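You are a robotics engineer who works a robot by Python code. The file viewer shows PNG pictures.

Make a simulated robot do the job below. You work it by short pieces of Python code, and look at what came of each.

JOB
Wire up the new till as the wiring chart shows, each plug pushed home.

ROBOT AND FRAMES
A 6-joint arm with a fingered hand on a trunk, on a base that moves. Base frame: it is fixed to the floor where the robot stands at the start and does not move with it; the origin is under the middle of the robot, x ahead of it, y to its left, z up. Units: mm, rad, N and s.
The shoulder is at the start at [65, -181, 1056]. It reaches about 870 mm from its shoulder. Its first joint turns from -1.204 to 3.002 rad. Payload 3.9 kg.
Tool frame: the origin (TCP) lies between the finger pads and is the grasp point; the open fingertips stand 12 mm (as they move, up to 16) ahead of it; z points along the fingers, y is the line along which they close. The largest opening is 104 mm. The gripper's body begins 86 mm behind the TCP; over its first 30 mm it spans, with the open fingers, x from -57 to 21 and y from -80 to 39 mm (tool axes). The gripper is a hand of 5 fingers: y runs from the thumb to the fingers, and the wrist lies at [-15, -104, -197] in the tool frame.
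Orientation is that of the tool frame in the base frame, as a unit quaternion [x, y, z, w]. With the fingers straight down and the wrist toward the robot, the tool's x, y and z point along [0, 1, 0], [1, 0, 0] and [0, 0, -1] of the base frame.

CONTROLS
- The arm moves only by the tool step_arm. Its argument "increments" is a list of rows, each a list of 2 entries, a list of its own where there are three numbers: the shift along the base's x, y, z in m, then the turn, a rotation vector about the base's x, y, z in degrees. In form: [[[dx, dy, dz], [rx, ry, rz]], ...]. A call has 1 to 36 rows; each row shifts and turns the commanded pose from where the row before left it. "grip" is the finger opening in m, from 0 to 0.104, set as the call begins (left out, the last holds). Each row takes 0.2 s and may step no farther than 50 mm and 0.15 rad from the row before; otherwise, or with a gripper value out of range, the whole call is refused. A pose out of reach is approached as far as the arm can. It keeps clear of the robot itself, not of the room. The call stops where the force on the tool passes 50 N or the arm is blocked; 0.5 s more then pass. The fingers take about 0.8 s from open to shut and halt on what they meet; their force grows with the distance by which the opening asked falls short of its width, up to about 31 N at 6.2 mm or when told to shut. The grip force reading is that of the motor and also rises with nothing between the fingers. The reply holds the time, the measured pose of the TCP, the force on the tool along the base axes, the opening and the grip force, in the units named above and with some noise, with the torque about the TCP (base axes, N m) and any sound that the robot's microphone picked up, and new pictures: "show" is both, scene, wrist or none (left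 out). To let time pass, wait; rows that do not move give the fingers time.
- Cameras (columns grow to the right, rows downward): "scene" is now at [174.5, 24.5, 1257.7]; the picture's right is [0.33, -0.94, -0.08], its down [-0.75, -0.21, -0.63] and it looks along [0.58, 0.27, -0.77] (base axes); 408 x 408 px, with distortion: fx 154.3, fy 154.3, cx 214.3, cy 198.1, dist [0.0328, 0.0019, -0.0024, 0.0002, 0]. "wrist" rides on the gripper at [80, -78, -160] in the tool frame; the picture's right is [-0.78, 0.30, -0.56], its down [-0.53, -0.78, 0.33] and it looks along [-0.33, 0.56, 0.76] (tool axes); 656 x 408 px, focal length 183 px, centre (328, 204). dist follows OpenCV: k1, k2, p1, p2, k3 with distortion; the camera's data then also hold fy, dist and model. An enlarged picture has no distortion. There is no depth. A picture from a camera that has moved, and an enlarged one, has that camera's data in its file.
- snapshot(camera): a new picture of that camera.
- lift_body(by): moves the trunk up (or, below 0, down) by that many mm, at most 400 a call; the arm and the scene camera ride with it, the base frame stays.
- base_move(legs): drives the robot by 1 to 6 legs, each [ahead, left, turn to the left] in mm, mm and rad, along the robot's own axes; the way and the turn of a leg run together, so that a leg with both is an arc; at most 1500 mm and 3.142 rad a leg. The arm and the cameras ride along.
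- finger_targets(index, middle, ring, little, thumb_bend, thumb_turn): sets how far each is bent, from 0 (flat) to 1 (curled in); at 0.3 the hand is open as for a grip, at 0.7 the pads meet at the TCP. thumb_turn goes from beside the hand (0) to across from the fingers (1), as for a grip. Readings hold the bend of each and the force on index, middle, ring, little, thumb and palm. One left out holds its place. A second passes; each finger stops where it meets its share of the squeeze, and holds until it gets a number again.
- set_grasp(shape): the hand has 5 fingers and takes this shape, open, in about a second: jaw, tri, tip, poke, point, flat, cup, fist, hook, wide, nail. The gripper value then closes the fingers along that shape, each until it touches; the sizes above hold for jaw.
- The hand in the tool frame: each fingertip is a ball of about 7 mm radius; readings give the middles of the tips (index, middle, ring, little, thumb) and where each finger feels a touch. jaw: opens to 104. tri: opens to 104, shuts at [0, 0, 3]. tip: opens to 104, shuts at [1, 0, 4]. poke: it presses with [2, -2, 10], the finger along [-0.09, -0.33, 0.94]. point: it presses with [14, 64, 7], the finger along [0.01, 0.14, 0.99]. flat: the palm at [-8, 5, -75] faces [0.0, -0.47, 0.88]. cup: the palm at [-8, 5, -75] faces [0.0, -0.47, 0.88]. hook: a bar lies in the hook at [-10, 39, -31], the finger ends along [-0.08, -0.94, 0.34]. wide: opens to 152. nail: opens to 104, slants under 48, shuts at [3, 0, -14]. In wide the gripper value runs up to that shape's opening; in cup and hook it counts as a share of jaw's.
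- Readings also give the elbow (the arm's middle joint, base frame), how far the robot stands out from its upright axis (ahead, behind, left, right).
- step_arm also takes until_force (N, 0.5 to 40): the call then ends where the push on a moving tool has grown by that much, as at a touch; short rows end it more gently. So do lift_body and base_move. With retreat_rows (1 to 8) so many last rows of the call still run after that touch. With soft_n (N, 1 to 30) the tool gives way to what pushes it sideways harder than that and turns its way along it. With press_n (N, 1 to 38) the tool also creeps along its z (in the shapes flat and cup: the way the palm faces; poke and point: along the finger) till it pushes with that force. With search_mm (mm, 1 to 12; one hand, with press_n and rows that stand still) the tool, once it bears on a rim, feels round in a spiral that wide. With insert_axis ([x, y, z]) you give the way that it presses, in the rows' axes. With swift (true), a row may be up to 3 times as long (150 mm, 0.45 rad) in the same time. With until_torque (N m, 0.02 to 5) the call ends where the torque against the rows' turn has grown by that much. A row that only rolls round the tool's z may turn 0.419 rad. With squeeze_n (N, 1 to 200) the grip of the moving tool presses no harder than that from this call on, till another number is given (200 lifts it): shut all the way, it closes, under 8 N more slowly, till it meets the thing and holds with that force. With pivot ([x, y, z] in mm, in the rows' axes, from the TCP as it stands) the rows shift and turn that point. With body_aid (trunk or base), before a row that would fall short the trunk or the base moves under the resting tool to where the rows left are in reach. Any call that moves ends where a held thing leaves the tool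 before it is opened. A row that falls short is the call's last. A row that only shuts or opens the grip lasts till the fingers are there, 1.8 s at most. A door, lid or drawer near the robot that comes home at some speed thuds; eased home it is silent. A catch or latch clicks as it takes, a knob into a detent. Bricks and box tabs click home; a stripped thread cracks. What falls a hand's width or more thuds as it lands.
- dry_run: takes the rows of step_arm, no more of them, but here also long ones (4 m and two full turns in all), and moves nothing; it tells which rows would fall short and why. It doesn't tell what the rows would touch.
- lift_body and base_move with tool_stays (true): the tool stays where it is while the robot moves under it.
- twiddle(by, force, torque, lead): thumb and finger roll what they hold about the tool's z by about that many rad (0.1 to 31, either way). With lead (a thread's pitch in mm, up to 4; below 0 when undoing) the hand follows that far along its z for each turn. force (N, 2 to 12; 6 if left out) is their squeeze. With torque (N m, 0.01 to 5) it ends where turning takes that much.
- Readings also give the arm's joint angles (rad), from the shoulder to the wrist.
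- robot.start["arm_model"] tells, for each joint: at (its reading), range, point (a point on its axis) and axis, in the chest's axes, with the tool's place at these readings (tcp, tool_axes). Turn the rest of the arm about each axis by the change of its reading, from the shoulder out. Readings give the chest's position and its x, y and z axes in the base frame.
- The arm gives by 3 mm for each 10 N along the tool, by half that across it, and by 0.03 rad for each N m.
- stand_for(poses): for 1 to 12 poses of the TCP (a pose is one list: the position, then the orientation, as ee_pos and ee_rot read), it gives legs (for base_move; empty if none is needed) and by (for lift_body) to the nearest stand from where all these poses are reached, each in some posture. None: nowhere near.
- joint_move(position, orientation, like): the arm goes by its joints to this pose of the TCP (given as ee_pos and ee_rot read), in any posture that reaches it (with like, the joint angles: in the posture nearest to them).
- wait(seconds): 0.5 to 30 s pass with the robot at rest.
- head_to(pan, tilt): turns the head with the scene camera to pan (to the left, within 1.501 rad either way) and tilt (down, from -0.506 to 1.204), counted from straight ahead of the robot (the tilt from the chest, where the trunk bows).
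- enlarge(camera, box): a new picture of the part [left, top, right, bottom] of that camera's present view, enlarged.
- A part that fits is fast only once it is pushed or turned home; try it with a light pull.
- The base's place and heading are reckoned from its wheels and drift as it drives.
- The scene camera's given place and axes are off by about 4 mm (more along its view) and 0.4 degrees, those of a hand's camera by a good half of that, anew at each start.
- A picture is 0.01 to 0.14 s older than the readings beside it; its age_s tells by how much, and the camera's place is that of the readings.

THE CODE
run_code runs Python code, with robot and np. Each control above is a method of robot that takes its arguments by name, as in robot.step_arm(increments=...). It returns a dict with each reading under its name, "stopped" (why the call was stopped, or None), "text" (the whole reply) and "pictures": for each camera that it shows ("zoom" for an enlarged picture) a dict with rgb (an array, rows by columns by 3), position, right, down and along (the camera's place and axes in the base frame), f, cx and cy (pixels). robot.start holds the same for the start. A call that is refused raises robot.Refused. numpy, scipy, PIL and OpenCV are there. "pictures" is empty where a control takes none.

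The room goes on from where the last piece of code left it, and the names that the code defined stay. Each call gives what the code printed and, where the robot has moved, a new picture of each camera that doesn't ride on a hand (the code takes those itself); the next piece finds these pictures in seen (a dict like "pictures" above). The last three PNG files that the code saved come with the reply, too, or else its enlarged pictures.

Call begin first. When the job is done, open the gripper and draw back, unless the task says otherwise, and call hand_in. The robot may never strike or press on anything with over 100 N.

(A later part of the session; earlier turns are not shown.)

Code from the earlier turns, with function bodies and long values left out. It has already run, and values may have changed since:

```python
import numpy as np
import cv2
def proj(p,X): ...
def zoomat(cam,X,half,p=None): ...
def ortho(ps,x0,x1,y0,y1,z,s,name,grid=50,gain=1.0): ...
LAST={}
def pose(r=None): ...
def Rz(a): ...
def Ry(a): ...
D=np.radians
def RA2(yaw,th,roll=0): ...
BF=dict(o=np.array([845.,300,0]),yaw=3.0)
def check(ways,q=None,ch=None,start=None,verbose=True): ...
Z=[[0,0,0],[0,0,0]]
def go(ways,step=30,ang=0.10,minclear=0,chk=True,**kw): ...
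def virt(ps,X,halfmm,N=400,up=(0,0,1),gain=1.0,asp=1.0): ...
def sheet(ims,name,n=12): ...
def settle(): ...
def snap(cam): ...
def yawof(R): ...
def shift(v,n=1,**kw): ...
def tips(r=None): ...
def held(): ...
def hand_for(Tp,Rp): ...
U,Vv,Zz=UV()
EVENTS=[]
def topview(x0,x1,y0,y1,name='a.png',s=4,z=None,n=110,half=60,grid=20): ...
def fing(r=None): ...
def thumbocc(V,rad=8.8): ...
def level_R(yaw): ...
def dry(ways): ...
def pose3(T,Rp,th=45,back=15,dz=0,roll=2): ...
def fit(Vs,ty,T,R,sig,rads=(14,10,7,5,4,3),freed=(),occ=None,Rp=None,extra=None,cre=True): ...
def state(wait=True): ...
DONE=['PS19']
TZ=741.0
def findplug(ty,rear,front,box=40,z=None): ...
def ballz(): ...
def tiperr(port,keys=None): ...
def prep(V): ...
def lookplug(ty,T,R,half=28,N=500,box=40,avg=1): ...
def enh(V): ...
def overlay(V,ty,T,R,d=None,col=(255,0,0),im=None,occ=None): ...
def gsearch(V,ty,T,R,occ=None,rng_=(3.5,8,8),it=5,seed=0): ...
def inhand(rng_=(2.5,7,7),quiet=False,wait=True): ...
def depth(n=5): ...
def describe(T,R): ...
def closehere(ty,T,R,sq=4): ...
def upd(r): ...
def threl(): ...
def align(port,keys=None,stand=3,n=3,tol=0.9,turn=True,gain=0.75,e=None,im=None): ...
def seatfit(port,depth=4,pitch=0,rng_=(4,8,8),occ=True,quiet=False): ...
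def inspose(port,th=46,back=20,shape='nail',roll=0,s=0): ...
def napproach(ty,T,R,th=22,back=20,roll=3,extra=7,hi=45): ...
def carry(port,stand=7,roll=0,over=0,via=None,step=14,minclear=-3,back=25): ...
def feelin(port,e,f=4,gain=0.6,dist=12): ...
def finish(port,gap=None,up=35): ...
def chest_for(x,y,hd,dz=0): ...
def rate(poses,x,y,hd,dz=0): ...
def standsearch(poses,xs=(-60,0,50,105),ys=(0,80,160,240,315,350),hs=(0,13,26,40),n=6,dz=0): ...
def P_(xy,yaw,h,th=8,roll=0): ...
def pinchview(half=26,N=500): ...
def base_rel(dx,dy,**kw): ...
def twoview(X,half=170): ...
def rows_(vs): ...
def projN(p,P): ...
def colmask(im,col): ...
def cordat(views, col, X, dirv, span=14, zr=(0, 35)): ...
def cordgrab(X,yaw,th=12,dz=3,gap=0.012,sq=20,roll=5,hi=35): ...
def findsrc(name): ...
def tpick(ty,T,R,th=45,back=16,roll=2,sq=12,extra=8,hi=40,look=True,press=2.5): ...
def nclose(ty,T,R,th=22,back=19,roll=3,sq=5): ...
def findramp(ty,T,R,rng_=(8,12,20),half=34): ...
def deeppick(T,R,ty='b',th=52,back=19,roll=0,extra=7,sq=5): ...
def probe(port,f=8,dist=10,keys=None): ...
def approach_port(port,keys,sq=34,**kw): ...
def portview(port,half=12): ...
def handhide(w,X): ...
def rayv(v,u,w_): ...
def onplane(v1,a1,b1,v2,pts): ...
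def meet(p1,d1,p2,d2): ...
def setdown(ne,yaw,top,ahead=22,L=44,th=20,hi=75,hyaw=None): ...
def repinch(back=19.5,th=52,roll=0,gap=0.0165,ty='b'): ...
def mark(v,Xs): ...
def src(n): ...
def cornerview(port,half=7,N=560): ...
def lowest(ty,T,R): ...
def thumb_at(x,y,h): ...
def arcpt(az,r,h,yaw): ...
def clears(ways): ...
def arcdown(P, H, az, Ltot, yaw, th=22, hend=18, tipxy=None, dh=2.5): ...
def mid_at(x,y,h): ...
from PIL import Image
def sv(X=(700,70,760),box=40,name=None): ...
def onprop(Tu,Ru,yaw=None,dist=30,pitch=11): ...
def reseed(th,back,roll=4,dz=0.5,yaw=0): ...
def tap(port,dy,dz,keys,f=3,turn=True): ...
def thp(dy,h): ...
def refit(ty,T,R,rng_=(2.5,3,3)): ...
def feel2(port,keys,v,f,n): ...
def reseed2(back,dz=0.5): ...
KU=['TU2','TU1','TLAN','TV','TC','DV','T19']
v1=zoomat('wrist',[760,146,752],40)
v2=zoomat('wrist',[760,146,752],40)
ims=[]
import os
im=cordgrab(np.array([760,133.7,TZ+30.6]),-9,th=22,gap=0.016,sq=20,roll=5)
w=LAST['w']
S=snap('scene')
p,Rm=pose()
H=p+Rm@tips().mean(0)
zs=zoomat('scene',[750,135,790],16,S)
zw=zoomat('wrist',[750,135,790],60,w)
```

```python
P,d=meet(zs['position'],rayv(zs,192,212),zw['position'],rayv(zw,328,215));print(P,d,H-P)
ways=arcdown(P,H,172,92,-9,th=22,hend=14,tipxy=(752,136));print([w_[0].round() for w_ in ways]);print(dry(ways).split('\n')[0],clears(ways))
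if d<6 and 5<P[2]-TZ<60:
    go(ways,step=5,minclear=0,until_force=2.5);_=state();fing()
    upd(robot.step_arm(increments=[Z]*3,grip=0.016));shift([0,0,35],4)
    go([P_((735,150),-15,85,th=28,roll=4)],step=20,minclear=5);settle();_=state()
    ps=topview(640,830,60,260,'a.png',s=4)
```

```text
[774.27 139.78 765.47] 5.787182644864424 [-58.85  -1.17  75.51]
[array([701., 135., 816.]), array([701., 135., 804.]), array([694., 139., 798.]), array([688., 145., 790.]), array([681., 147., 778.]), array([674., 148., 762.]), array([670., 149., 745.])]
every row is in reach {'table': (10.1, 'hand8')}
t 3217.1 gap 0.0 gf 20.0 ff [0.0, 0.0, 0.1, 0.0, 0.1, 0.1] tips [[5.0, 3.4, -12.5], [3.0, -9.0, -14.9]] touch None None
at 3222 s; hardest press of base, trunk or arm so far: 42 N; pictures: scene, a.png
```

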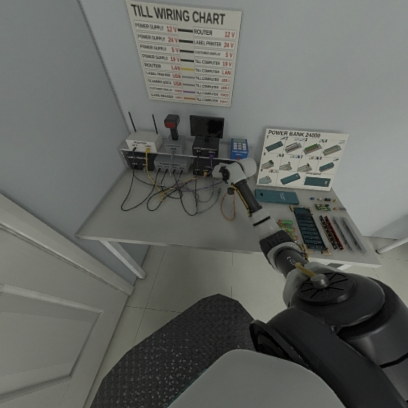

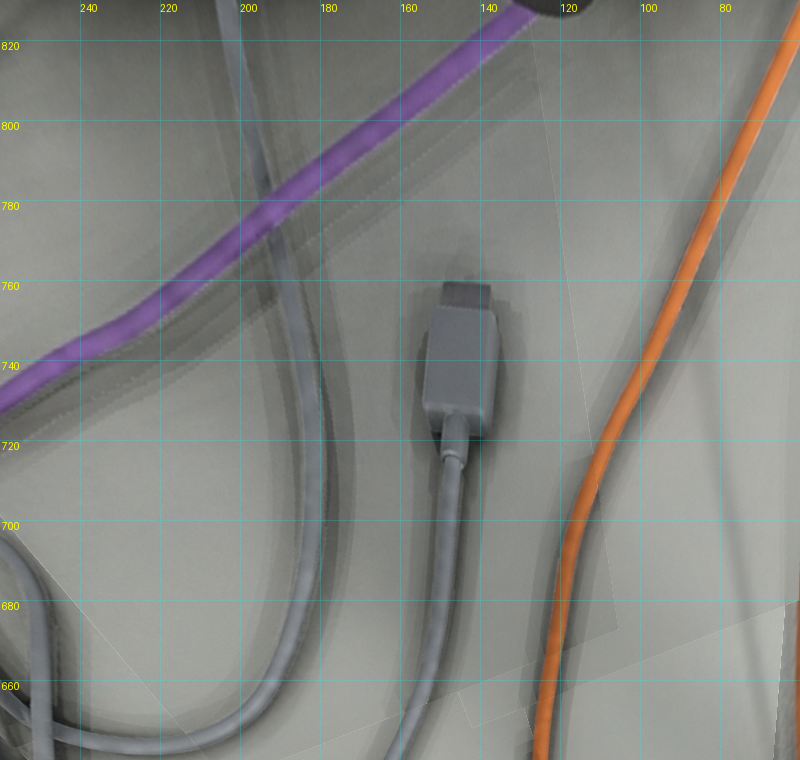

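```python
Tu,Ru,imu=findplug('u',(725,146),(751,144))
for yaw in (-65,-72,-80):
    Rp=Rz(D(yaw))@Ry(D(6));Tp=np.array([712,182.7,TZ+4])+Rz(D(yaw))[:,0]*30
    pg,Rg=pose3(Tp,Rp,th=47,back=18,dz=3,roll=2);ways=[(pg+[0,0,30],Rg),(pg,Rg)];c=check(ways);print(yaw,dry(ways).split('\n')[0][:60])
im0=tpick('u',Tu,Ru,th=47,back=19,roll=2,sq=12,extra=8,press=5)
shift([0,0,9],4);im1,V=inhand();print(threl());fing()
sheet([im0,im1],'a.png')
```

```text
plug [751.23 144.2  744.48] yaw -5.0 [ 0.46  0.41  0.05  0.    0.03 -0.01]
check: clear (16.4, 'hand8', 'table') margin 0.44 q6 1.09 q [ 0.61  0.04  0.    1.11 -0.78 -1.09  0.17]
-65 every row is in reach
check: clear (16.4, 'hand8', 'table') margin 0.43 q6 1.12 q [ 0.67  0.03  0.    1.01 -0.85 -1.15  0.3 ]
-72 every row is in reach
check: clear (16.4, 'hand8', 'table') margin 0.42 q6 1.12 q [ 0.75  0.02  0.    0.87 -0.91 -1.23  0.45]
-80 every row is in reach
plug [751.93 143.84 744.68] ypr [-3.69  1.28  0.25] axis height front/mid/rear [3.7, 4.0, 4.3]
t 3231.8 gap 10.8 gf 5.0 ff [5.1, 0.0, 0.0, 0.1, 5.9, 0.0] tips [[0.5, 9.6, 4.6], [-0.8, -14.8, 2.4]] touch [0.4, 7.7, 4.5] [0.3, -10.8, 4.7]
balls [7.1, 8.6]
in hand: score 0.62 pinch [-18.02  -0.14   2.41] ypr [-6.43 -0.12  2.03] moved [-0.9 -0.5 -1.2 -1.7  3.1]
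45.45249703749387
t 3233.6 gap 10.8 gf 5.5 ff [4.9, 0.0, 0.1, 0.0, 4.9, 0.0] tips [[0.5, 9.6, 4.6], [-0.1, -14.4, 3.5]] touch [1.4, 6.0, 4.1] [0.8, -10.2, 4.2]
at 3234 s; hardest press of base, trunk or arm so far: 42 N; pictures: scene, a.png
```

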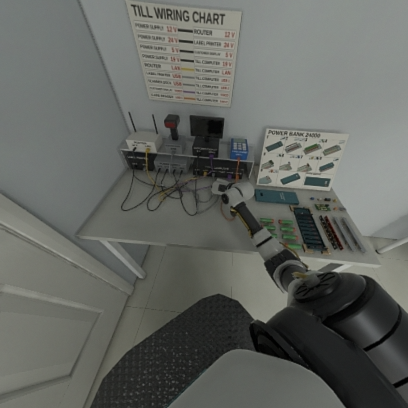

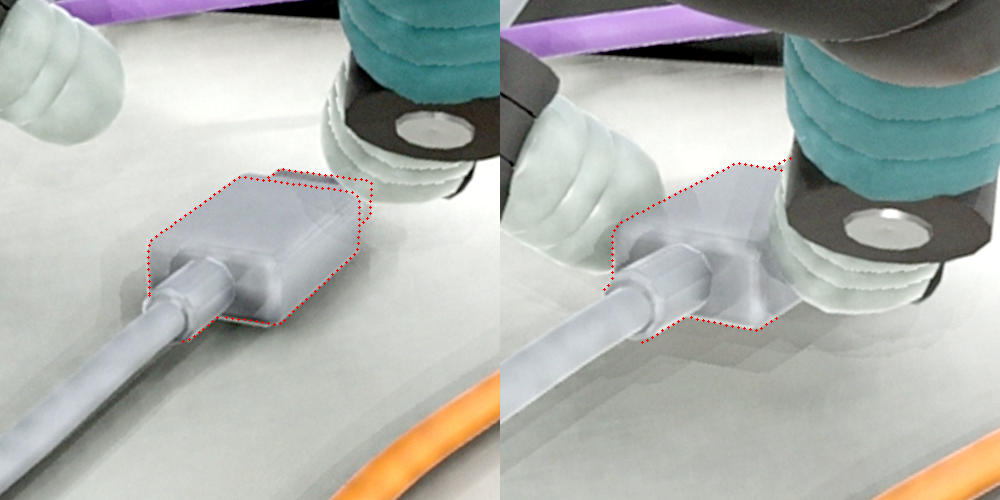

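```python
yaw=-70;Rp=Rz(D(yaw))@Ry(D(5));Tp=np.array([714,182.7,TZ+4])+Rz(D(yaw))[:,0]*30
pn,Rn=hand_for(Tp,Rp);p0,R0=pose();ways=[(p0+[0,0,8],R0),(pn+[0,0,16],Rn),(pn+[0,0,8],Rn)]
go(ways,step=8,ang=0.08,minclear=0,until_force=3);settle();im,V=inhand();fing();T,R=held()
w=LAST['w'];z=zoomat('wrist',[714,180,745],45,w)
X=np.array([714,176,TZ+3]);V2=prep(virt(z,X,45,640));im2=enh(V2).copy()
for yy,col in ((182.7,(255,0,0)),):
    for xx in range(680,752,6): cv2.circle(im2,tuple(np.round(proj(V2,[xx,yy,TZ+2])).astype(int)),2,col,-1)
sheet([im,im2],'a.png');print(T,T-R[:,0]*30)
```

```text
in hand: score 0.60 pinch [-18.96   0.37   2.69] ypr [-66.97   6.94  -0.26] moved [ 0.9  0.7  1.6  2.6 -1.6]
t 3238.6 gap 5.8 gf 4.8 ff [6.1, 0.1, 0.1, 0.0, 6.0, 0.1] tips [[1.2, 10.4, 5.2], [0.4, -14.6, 4.1]] touch [1.6, 5.9, 5.2] [0.7, -11.3, 5.1]
[723.51 155.74 749.85] [711.86 183.15 753.48]
at 3239 s; hardest press of base, trunk or arm so far: 42 N; pictures: scene, a.png
```

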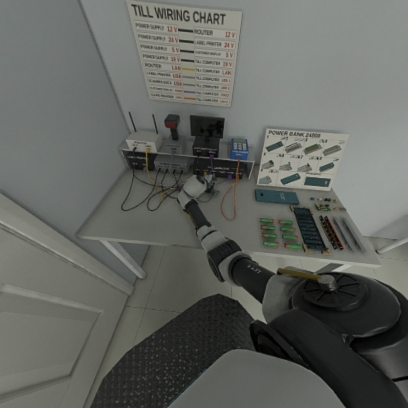

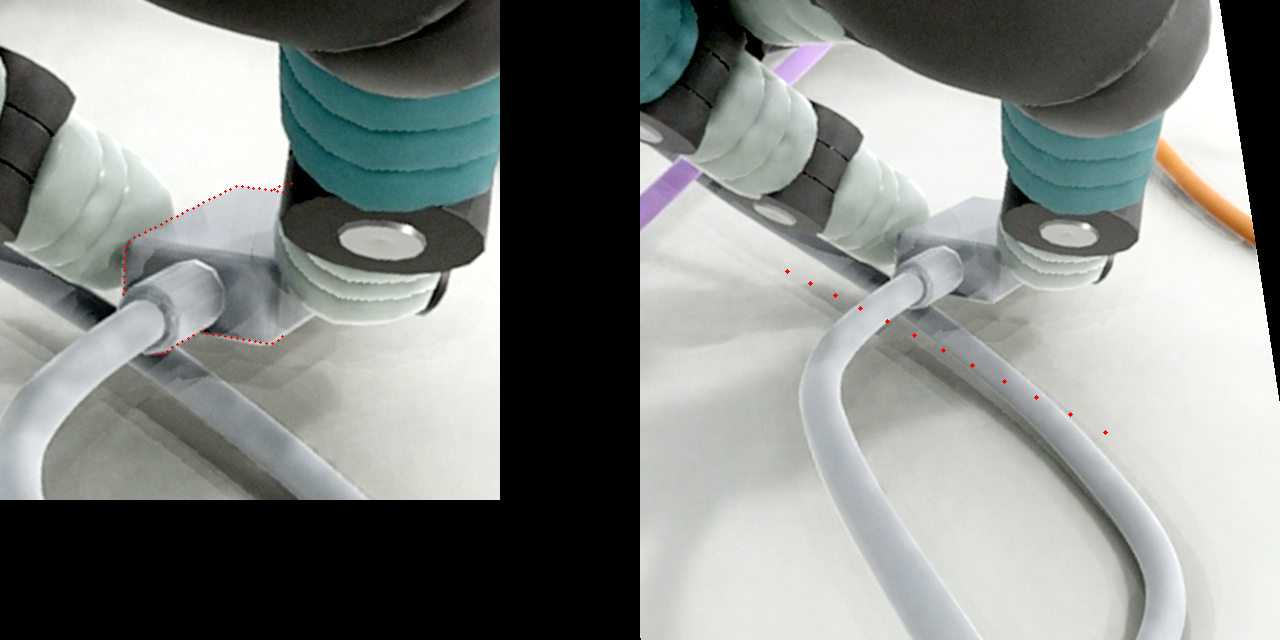

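```python
yaw=-86;Rp=Rz(D(yaw))@Ry(D(7));Tp=np.array([708,182.0,TZ+4])+Rz(D(yaw))[:,0]*31
pn,Rn=hand_for(Tp,Rp);ways=[(pn+[0,0,7],Rn)];print(dry(ways+[(pn,Rn)]).split('\n')[0])
go(ways,step=6,ang=0.06,minclear=0,until_force=3);settle();im,V=inhand();T,R=held();print(T,T-R[:,0]*31,ballz())
shift([0,0,-9],10,until_force=2.5);_=state();fing();im1,V=inhand();T,R=held();describe(T,R);print(ballz())
sheet([im,im1,pinchview(45)],'a.png')
```

```text
every row is in reach
in hand: score 0.47 pinch [-19.36   0.15   2.94] ypr [-84.71   8.61   0.91] moved [0.  0.  1.3 1.3 0.3]
[710.26 148.71 755.17] [707.43 179.23 759.81] [19.4, 20.5]
t 3244.2 gap 5.8 gf 5.1 ff [6.1, 0.0, 0.1, 0.1, 6.1, 0.0] tips [[1.2, 10.4, 5.2], [0.4, -14.6, 4.1]] touch [0.1, 5.6, 5.1] [0.7, -9.9, 5.1]
in hand: score 0.55 pinch [-19.53   0.14   2.93] ypr [-85.2    6.88  -0.03] moved [ 0.   0.1 -2.  -0.9 -0.9]
plug [711.07 148.99 745.4 ] ypr [-85.2    6.88  -0.03] axis height front/mid/rear [4.4, 6.2, 7.5]
[9.1, 10.2]
at 3245 s; hardest press of base, trunk or arm so far: 42 N; pictures: scene, a.png
```

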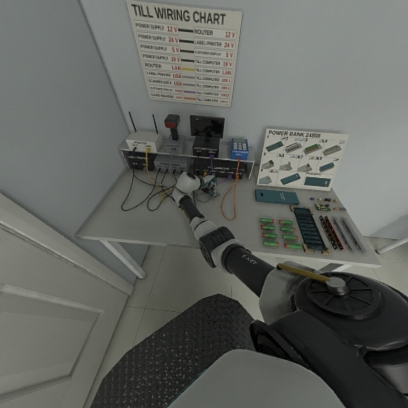

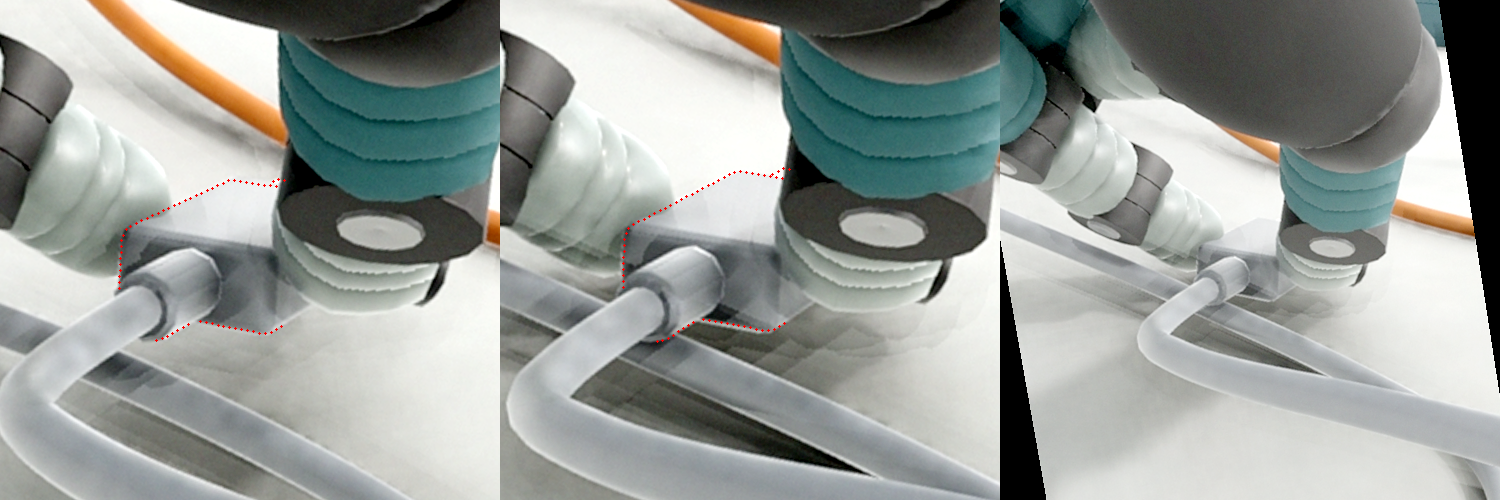

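```python
shift([0,0,-1],2,until_force=1.5)
upd(robot.step_arm(increments=[Z]*3,grip=0.022));_=state()
V=lookplug('u',T,R,half=24,box=34);oc=thumbocc(V);T0,R0,sc,b=gsearch(V,'u',T,R,oc,(4,6,8));print(sc,b)
d=T0-V['position'];d/=np.linalg.norm(d);T0=T0+d*np.clip((TZ+4-T0[2])/d[2],-3,3)*0.6
T,R,_,x=fit(V,'u',T0,R0,[.5,.5,.3,.02,.02,.03],rads=(4,3,2),occ=oc);describe(T,R);p,Rm=pose();print(R.T@(p+Rm@tips().mean(0)-T),ballz())
sheet([overlay(V,'u',T,R,occ=oc),pinchview(45)],'a.png')
```

```text
0.25879212970617915 [-1.21 -4.8  -7.99 -2.54  5.51]
plug [712.66 146.27 752.82] ypr [-88.06  -1.04   5.42] axis height front/mid/rear [11.8, 11.5, 11.3]
[-21.78  -1.33  -1.43] [10.1, 9.7]
at 3248 s; hardest press of base, trunk or arm so far: 42 N; pictures: scene, a.png
```

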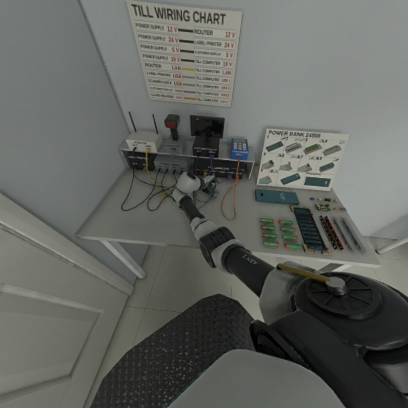

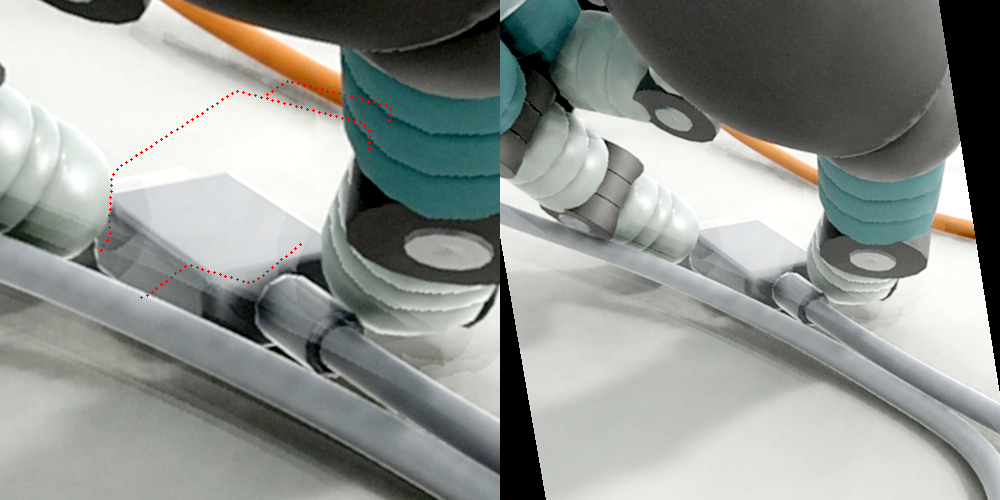

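```python
upd(robot.step_arm(increments=[Z]*2,grip=0.028));shift([0,0,14],5);shift([0,0,25],3)
go([P_((740,150),-25,80,th=30,roll=4)],step=18,minclear=5);settle();_=state()
ps=topview(620,800,80,260,'a.png',s=4.5)
```

```text
at 3255 s; hardest press of base, trunk or arm so far: 42 N; pictures: scene, a.png
```

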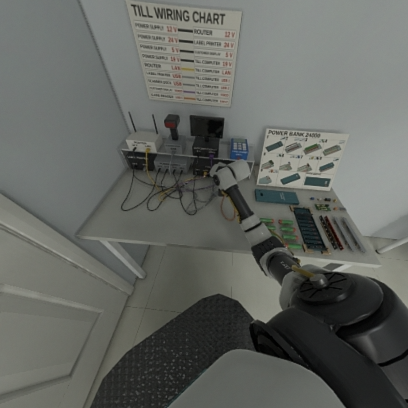

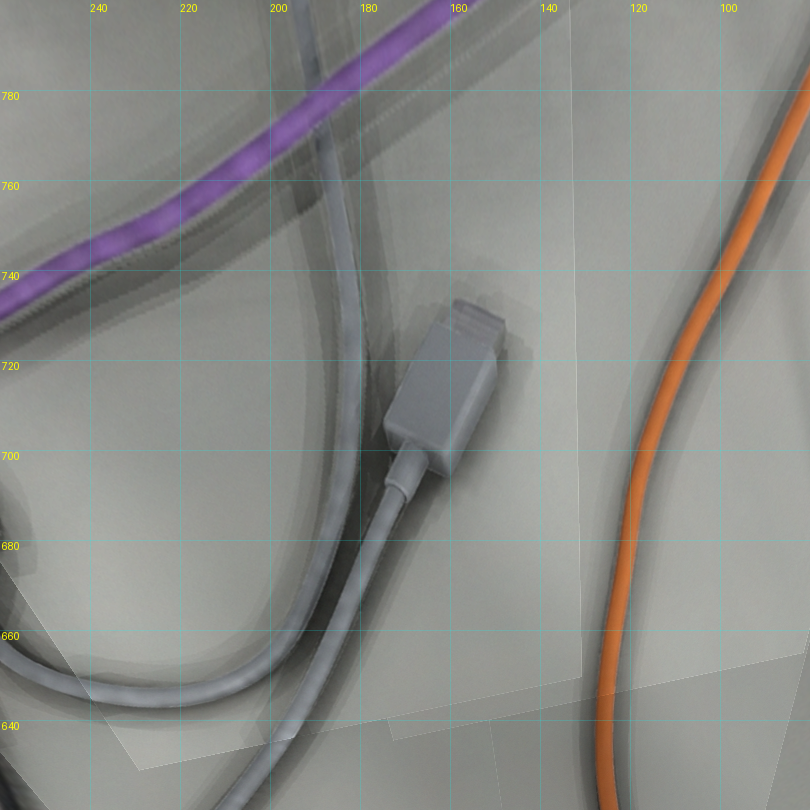

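```python
Tu,Ru,imu=findplug('u',(699,167),(722,157))
upd(robot.step_arm(increments=[Z],grip=0.022));_=state();print(tips())
Tl=np.r_[Tu[:2],TZ];Rl=level_R(yawof(Ru));Rg=RA2(yawof(Ru),47,2)
ways=[mid_at(9,-3,45),mid_at(9,-3,17)];print(dry(ways+[mid_at(-17,0,7)]).split('\n')[0],clears(ways+[mid_at(-17,0,7)]))
go(ways,step=12,minclear=0,until_force=3);settle();_=state()
V=lookplug('u',Tu,Ru);Tu,Ru,_,x=fit(V,'u',Tu,Ru,[1.5,2,.3,.01,.01,.05],occ=thumbocc(V));describe(Tu,Ru);Tl=np.r_[Tu[:2],TZ];Rl=level_R(yawof(Ru))
p,Rm=pose();e=Rl.T@(p+Rm@tips().mean(0)-Tl);print(e)
shift(Rl@np.array([9-e[0],(-3-e[1])*0.7,0]),1);shift([0,0,-11],11,until_force=1.5);_=state();im0=pinchview(40);p,Rm=pose();e=Rl.T@(p+Rm@tips().mean(0)-Tl);print(e,ballz())
shift(Rl@np.array([-3,0.5-e[1],0.5]),3);shift(Rl@np.array([-17-e[0]+3,0,0]),12,until_force=3);_=state()
V=lookplug('u',Tu,Ru);Tu,Ru,_,x=fit(V,'u',Tu,Ru,[1.5,2,.3,.01,.01,.05],occ=thumbocc(V));describe(Tu,Ru)
p,Rm=pose();print(Ru.T@(p+Rm@tips().mean(0)-Tu),ballz())
sheet([im0,overlay(V,'u',Tu,Ru),pinchview(40)],'a.png')
```

```text
plug [723.8  156.98 744.79] yaw -25.6 [ 1.41  1.43  0.14  0.    0.02 -0.04]
[[ -0.3  17.9   3.9]
 [ -0.3 -18.8   3.3]]
every row is in reach {'table': (11.7, 'hand8')}
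plug [722.86 157.69 744.86] ypr [-24.51   0.79   0.41] axis height front/mid/rear [3.9, 4.1, 4.2]
[11.15 -2.89 18.02]
  >> 3264.0 stopped in row 11: the force on the tool changed by as much as was asked; the commanded po {}
[10.76 -3.28  7.37] [7.7, 7.0]
plug [721.02 156.32 744.56] ypr [-23.57   1.15   0.36] axis height front/mid/rear [3.6, 3.9, 4.1]
[-17.73   2.84   2.65] [7.0, 6.2]
at 3269 s; hardest press of base, trunk or arm so far: 42 N; pictures: scene, a.png
```

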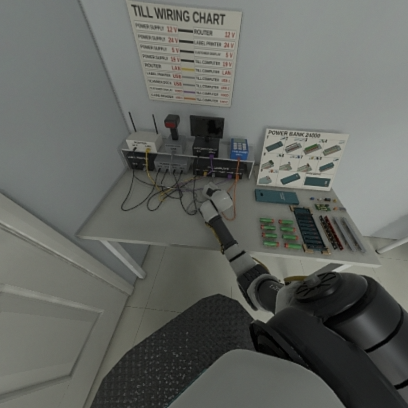

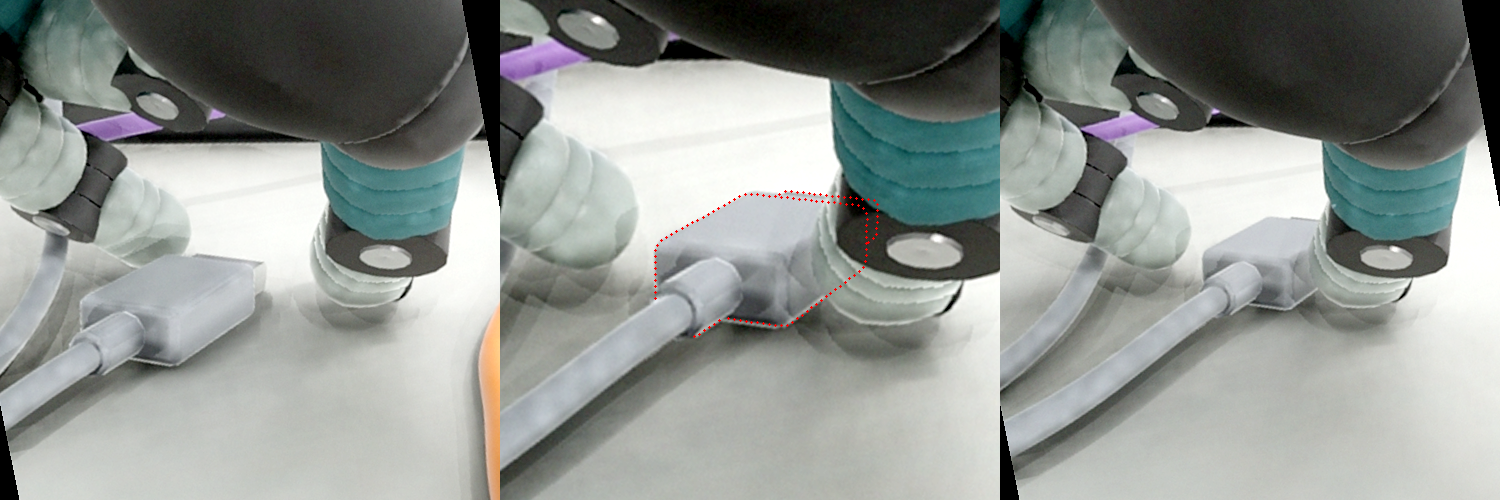

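```python
shift(Rl@np.array([0.5,-1.5,0]),1);shift([0,0,-4],5,until_force=5);_=state();print(LAST['mean force'],ballz())
closehere('u',Tu,Ru,sq=12);print(ballz())
shift([0,-2,10],4);d=depth(2);im1,V=inhand();print(threl());fing()
sheet([im1,pinchview(40)],'a.png')
```

```text
[-1.31, 1.01, 4.87] [6.2, 6.8]
t 3272.5 gap 5.1 gf 11.7 ff [18.1, 0.0, 0.1, 0.0, 12.1, 0.1] tips [[1.3, 12.0, 4.9], [-1.3, -12.8, 3.2]] touch [2.4, 10.5, 8.9] [-1.1, -8.0, 4.2]
[5.5, 7.6]
touch [[-0.2, 7.1, 5.2], [-1.0, -8.4, 4.8]] depth [-0.34  1.13] mean 0.39 gf 5.7
in hand: score 0.53 pinch [-20.43   0.37   1.74] ypr [-20.95   0.5   -4.05] moved [ 2.3 -1.6 -0.5  3.6 -4.4]
47.30835794566383
t 3275.2 gap 5.9 gf 5.8 ff [7.3, 0.0, 0.0, 0.0, 7.4, 0.0] tips [[1.3, 12.0, 4.9], [-2.5, -14.2, 3.4]] touch [-0.2, 7.3, 5.4] [-1.5, -8.5, 3.5]
at 3275 s; hardest press of base, trunk or arm so far: 42 N; pictures: scene, a.png
```

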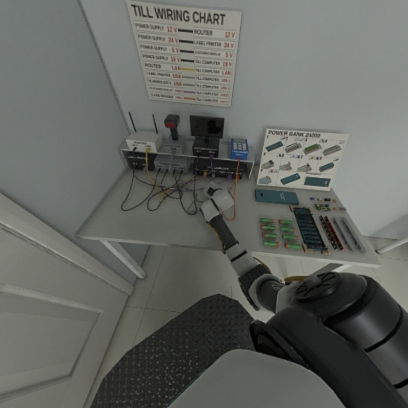

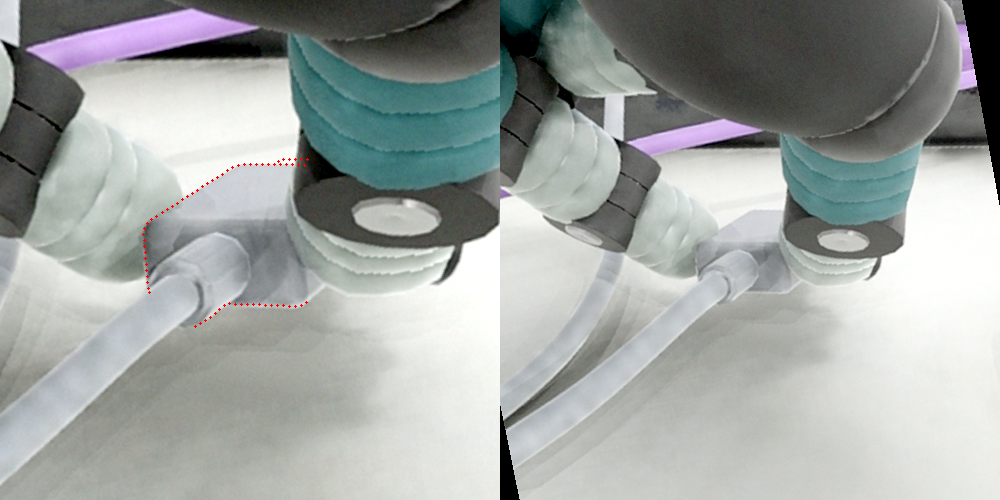

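```python
upd(robot.step_arm(increments=[Z]*2,grip=0.0,squeeze_n=14))
inhand.__defaults__=((2.5,5,5),False,True)
carry('TU2',stand=11,over=20,step=10,minclear=0)
im,e=tiperr('TU2',keys=KU);print(threl())
sheet([im]+cornerview('TU2')[1:],'a.png')
```

```text
t 3280.0 gap 6.4 gf 6.6 ff [8.5, 0.0, 0.1, 0.0, 8.6, 0.0] tips [[1.3, 12.0, 4.9], [-2.5, -14.2, 3.4]] touch [0.3, 7.7, 5.9] [-1.8, -7.8, 3.8]
in hand: score 0.69 pinch [-20.35   0.01   1.91] ypr [ 1.82 -1.19 -0.21] moved [-0.3  0.2 -1.1 -0.4  0.4]
in hand: score 0.67 pinch [-20.2    0.02   1.88] ypr [ 1.83 -1.28 -0.61] moved [-0.1 -0.   0.4  0.6  0.1]
  local ['TV*', 'TC*'] [ 0.3   0.73 -1.23] rms 0.27
  tip error [-11.71  -0.52  -1.35]
45.92862785466117
at 3281 s; hardest press of base, trunk or arm so far: 42 N; pictures: scene, a.png
```

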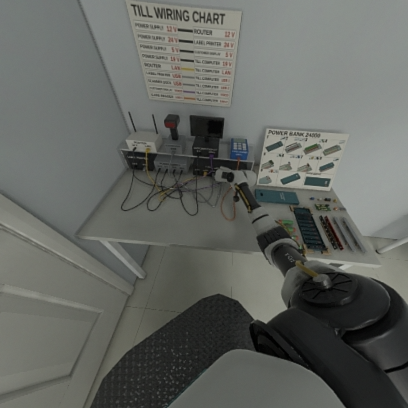

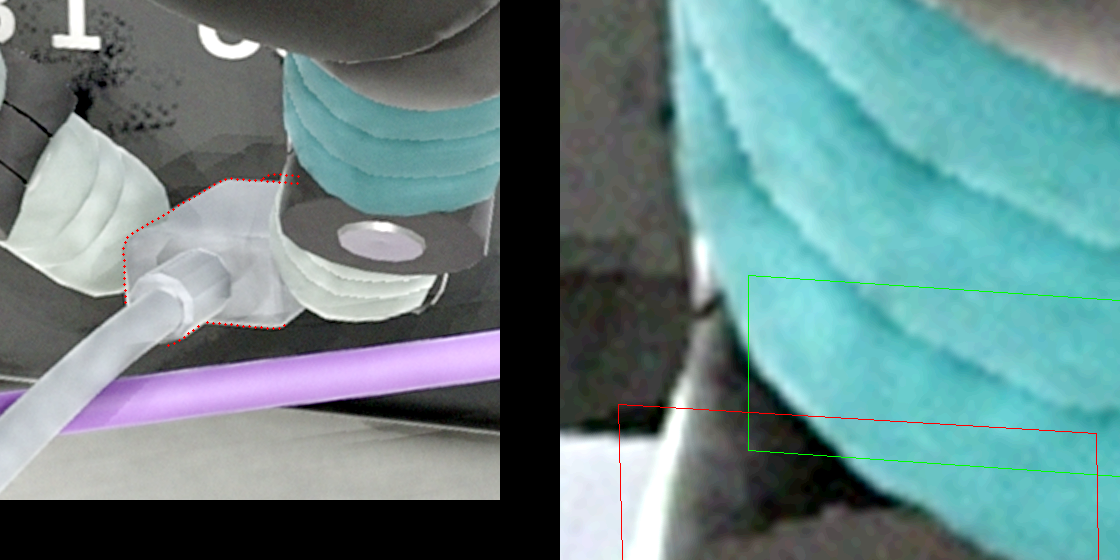

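```python
ims=[]
for st in (7.5,5,3):
    v=U*max(0,(-st-e[0]))-0.65*(Vv*e[1]+Zz*e[2]);shift(v,4,hold=1);im,e=tiperr('TU2',keys=KU);ims.append(im)
sheet([im]+cornerview('TU2')[1:],'a.png');fing()
```

```text
in hand: score 0.65 pinch [-20.64  -0.04   1.98] ypr [ 1.96 -1.14  0.23] moved [ 0.3 -0.2  0.8 -0.3  1.6]
in hand: score 0.64 pinch [-20.72  -0.13   2.02] ypr [ 2.01 -1.26 -0.08] moved [ 0.2 -0.1  0.4  1.3  0. ]
  local ['TV*', 'TC*'] [0.08 0.43 0.5 ] rms 0.20
  tip error [-7.62 -1.   -0.8 ]
in hand: score 0.70 pinch [-20.48  -0.07   1.95] ypr [ 1.85 -1.43 -0.41] moved [-0.  -0.1 -0.2 -0.1  0.1]
in hand: score 0.69 pinch [-20.26  -0.02   1.9 ] ypr [ 1.96 -1.48 -0.79] moved [-0.  -0.  -0.1  0.5 -0.5]
  local ['TLAN*', 'TV*', 'TC*'] [ 1.96 -0.2   0.7 ] rms 0.30
  tip error [-5.21  0.24 -0.21]
in hand: score 0.72 pinch [-20.24   0.02   1.86] ypr [ 2.01 -1.53 -0.59] moved [ 0.  -0.1  0.1  0.4  0.1]
  local ['TLAN*', 'TV*', 'TC*'] [ 1.05 -0.34  0.27] rms 0.34
  tip error [-3.15 -0.59  0.98]
t 3285.6 gap 6.4 gf 6.5 ff [8.5, 0.0, 0.0, 0.0, 8.6, 0.0] tips [[1.3, 12.0, 4.9], [-2.5, -14.2, 3.4]] touch [-0.1, 7.8, 4.9] [-2.2, -7.6, 2.7]
at 3286 s; hardest press of base, trunk or arm so far: 42 N; pictures: scene, a.png
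```

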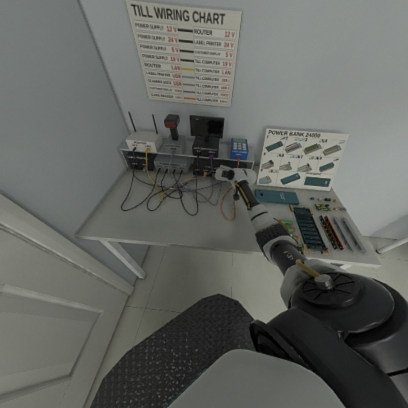

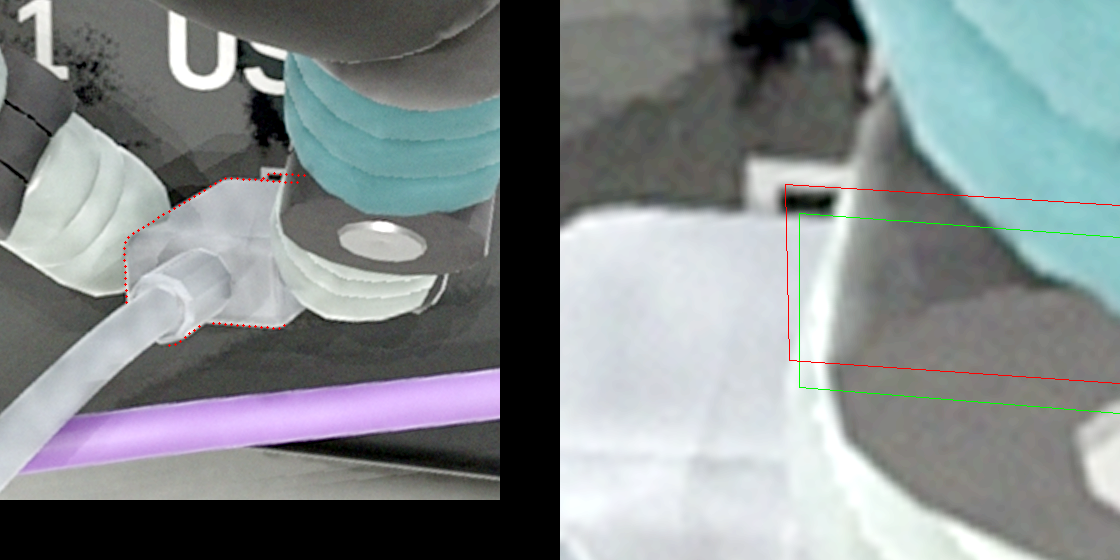

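```python
im,e=feel2('TU2',KU,U*9+Vv*0.4-Zz*0.4,3,12)
sheet([im]+cornerview('TU2')[1:],'a.png')
```

```text
>> 3288.3 stopped in row 9: the force on the tool changed by as much as was asked; the commanded pos {}
moved [ 4.2   2.63 -0.96] F [-1.78 -0.99 -0.01] F0 [0.13 0.03 0.2 ] [{}]
in hand: score 0.70 pinch [-19.46   0.04   2.45] ypr [ 0.37 -0.13  0.57] moved [-0.7  0.1  1.5 -0.5 -0. ]
  local ['TLAN*', 'TV*', 'TC*'] [ 1.3   1.29 -0.81] rms 0.27
  tip error [0.62 0.4  0.09]
t 3289.5 gap 5.7 gf 6.8 ff [8.4, 0.0, 0.0, 0.0, 8.5, 0.1] tips [[-0.2, 11.9, 5.4], [-1.9, -13.1, 2.8]] touch [0.1, 7.2, 4.9] [-2.4, -7.8, 4.0]
at 3289 s; hardest press of base, trunk or arm so far: 42 N; pictures: scene, a.png
```

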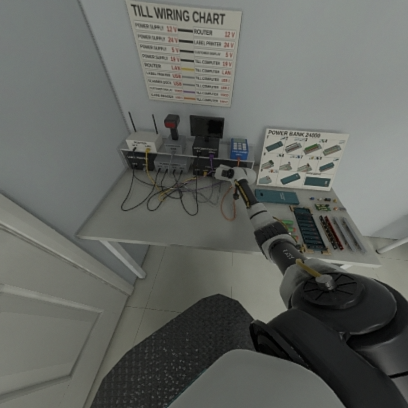

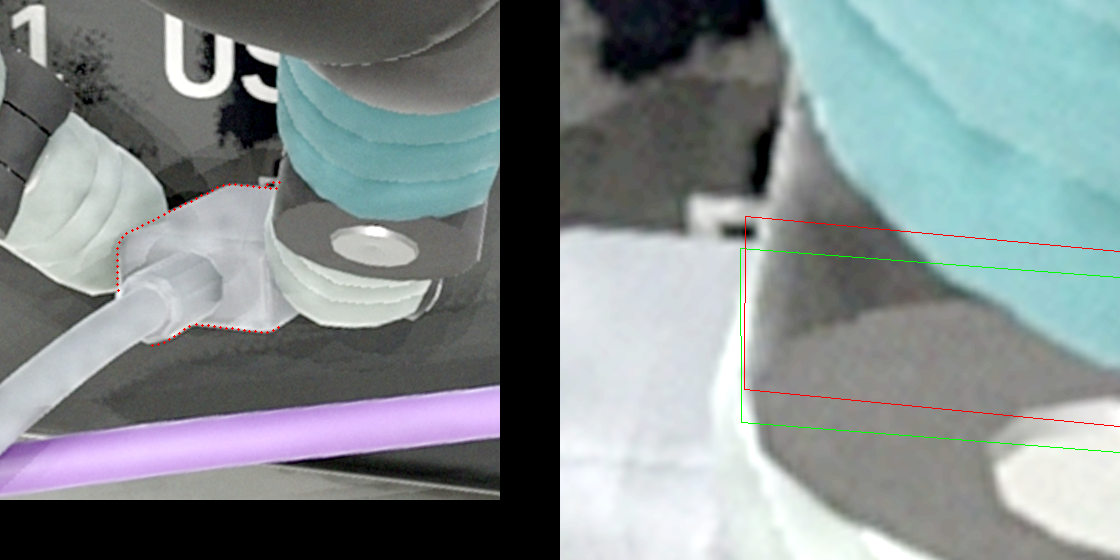

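```python
shift(-Vv*1.3,2);im,e=feel2('TU2',KU,U*6-Vv*0.6,4,8)
sheet([im]+cornerview('TU2')[1:],'a.png')
```

```text
>> 3292.0 stopped in row 6: the force on the tool changed by as much as was asked; the commanded pos {}
moved [ 0.93 -0.68 -0.14] F [-3.04  0.22  0.48] F0 [-2.03  0.28  0.3 ] [{}]
in hand: score 0.77 pinch [-19.99  -0.02   2.05] ypr [ 0.9  -1.17 -0.9 ] moved [-0.3 -0.4 -0.3  1.  -0. ]
  local ['TLAN*', 'TV*', 'TC*'] [ 0.65  1.38 -0.  ] rms 0.31
  tip error [ 2.16  0.07 -0.02]
t 3293.2 gap 5.3 gf 14.1 ff [15.7, 0.1, 0.0, 0.0, 15.8, 0.1] tips [[1.2, 11.7, 4.6], [-2.4, -12.0, 3.0]] touch [0.2, 7.1, 4.5] [-1.5, -6.5, 3.0]
at 3293 s; hardest press of base, trunk or arm so far: 42 N; pictures: scene, a.png
```

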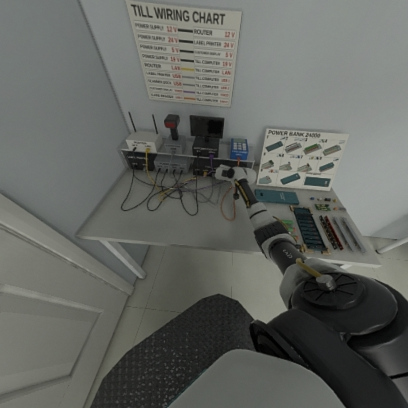

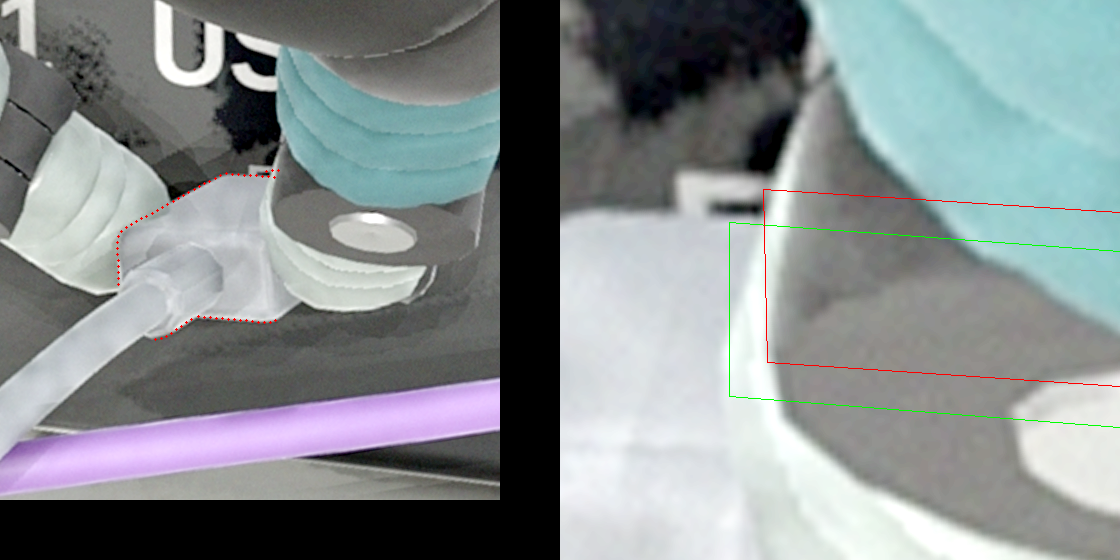

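```python
upd(robot.step_arm(increments=[Z]*2,grip=0.0,squeeze_n=18))
im,e=feel2('TU2',KU,U*10-Vv*0.4,7,12)
sheet([im],'a.png')
```

```text
>> 3296.3 stopped in row 7: the force on the tool changed by as much as was asked; the commanded pos {}
moved [ 1.66 -1.15  0.97] F [-2.69 -0.11  0.56] F0 [-1.14 -1.1   1.63] [{}]
in hand: score 0.67 pinch [-20.25  -0.08   2.37] ypr [ 0.81 -1.28 -1.01] moved [-0.2  1.   0.4  0.7  0.7]
in hand: score 0.71 pinch [-20.26  -0.03   2.37] ypr [ 0.53 -1.25 -0.8 ] moved [ 0.  -0.   0.2 -0.5  0.8]
  local ['TLAN*', 'TV*', 'TC*'] [1.4  0.13 0.64] rms 0.27
  tip error [ 2.86  0.08 -0.01]
t 3297.4 gap 4.1 gf 18.3 ff [18.9, 0.0, 0.1, 0.0, 19.5, 0.0] tips [[2.2, 12.0, 4.5], [-1.2, -12.5, 2.6]] touch [0.7, 7.7, 5.3] [-1.8, -7.0, 4.9]
at 3297 s; hardest press of base, trunk or arm so far: 42 N; pictures: scene, a.png
```

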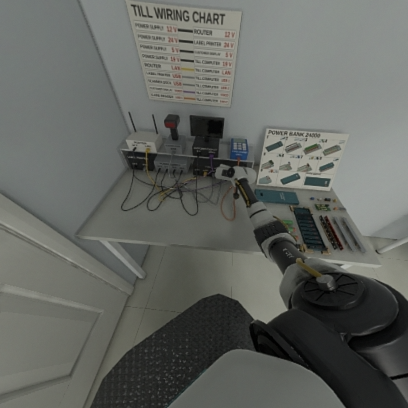

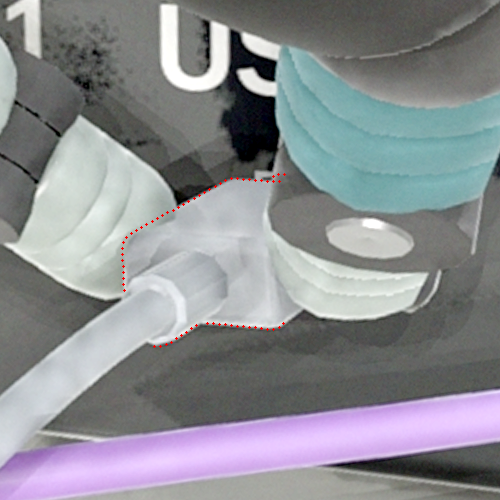

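```python
n0=len(EVENTS)
upd(robot.step_arm(increments=[Z]*2,grip=0.0,squeeze_n=20))
r=shift(U*16-Zz*0.5,16,until_force=14);print(r['wrist_force']);fing();print(EVENTS[n0:])
im,e=tiperr('TU2',KU);print(np.array(LAST['mean force'])@Rz(D(BF['yaw'])))
sheet([im,pinchview(40)],'a.png')
```

```text
>> 3301.4 stopped in row 15: the force on the tool changed by as much as was asked; the commanded po {'heard': 'snap'}
[-8.2, -1.1, 1.6]
t 3301.4 gap 4.8 gf 20.2 ff [22.3, 0.0, 0.0, 0.0, 23.6, 0.1] tips [[1.0, 11.5, 5.2], [-1.2, -12.5, 2.6]] touch [-0.2, 7.9, 5.2] [-1.9, -9.0, 2.8]
[(3301.4, 'stopped in row 15: the force on the tool changed by as much as was asked; the commanded po', {'heard': 'snap'})]
in hand: score 0.74 pinch [-19.22  -0.18   1.66] ypr [-0.18 -0.37  0.01] moved [-0.1 -0.9  1.1 -0.9  0.7]
  local ['TLAN*', 'TV*', 'TC*'] [0.04 0.92 0.9 ] rms 0.36
  tip error [ 7.95 -0.13  0.03]
[-8.15 -0.16  0.98]
at 3302 s; hardest press of base, trunk or arm so far: 42 N; pictures: scene, a.png
```

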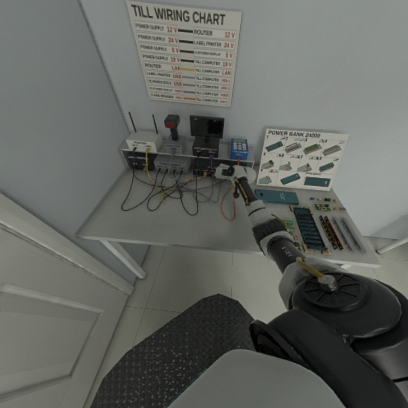

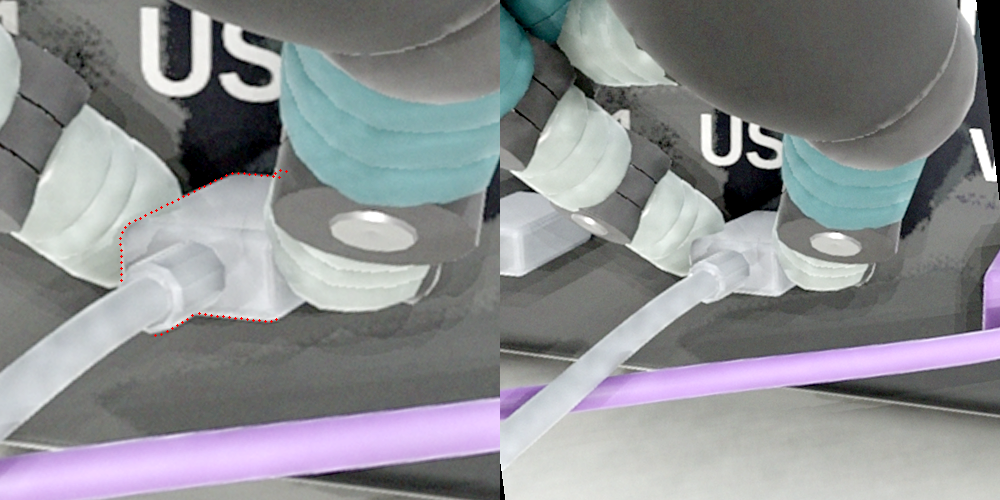

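```python
ims=finish('TU2');sheet(ims,'a.png');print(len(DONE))
ways=[P_((760,150),0,95,th=40,roll=3),P_((700,150),0,150,th=35,roll=3)];print(clears(ways))
go(ways,step=15,minclear=5,until_force=3);settle();_=state()
Image.fromarray(LAST['w']['rgb']).resize((1312,816)).save('b.png');src('seatview');src('survey')
```

```text
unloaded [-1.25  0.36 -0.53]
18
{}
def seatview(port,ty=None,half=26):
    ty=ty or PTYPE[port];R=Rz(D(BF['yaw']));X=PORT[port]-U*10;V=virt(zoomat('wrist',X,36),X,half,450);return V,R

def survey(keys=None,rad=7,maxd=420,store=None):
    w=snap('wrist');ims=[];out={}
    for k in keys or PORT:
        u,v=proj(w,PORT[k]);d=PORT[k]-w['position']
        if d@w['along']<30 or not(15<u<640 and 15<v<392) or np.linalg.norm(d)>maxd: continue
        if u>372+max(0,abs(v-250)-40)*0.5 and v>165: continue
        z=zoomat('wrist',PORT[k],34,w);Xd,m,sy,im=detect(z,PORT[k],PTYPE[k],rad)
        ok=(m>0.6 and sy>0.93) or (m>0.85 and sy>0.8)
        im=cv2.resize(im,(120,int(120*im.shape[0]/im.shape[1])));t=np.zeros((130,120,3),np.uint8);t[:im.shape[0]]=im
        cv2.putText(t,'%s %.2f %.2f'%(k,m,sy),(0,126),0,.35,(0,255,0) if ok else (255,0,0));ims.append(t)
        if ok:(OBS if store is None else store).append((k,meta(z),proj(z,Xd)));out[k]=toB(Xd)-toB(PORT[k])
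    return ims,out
at 3314 s; hardest press of base, trunk or arm so far: 42 N; pictures: scene, a.png, b.png
```

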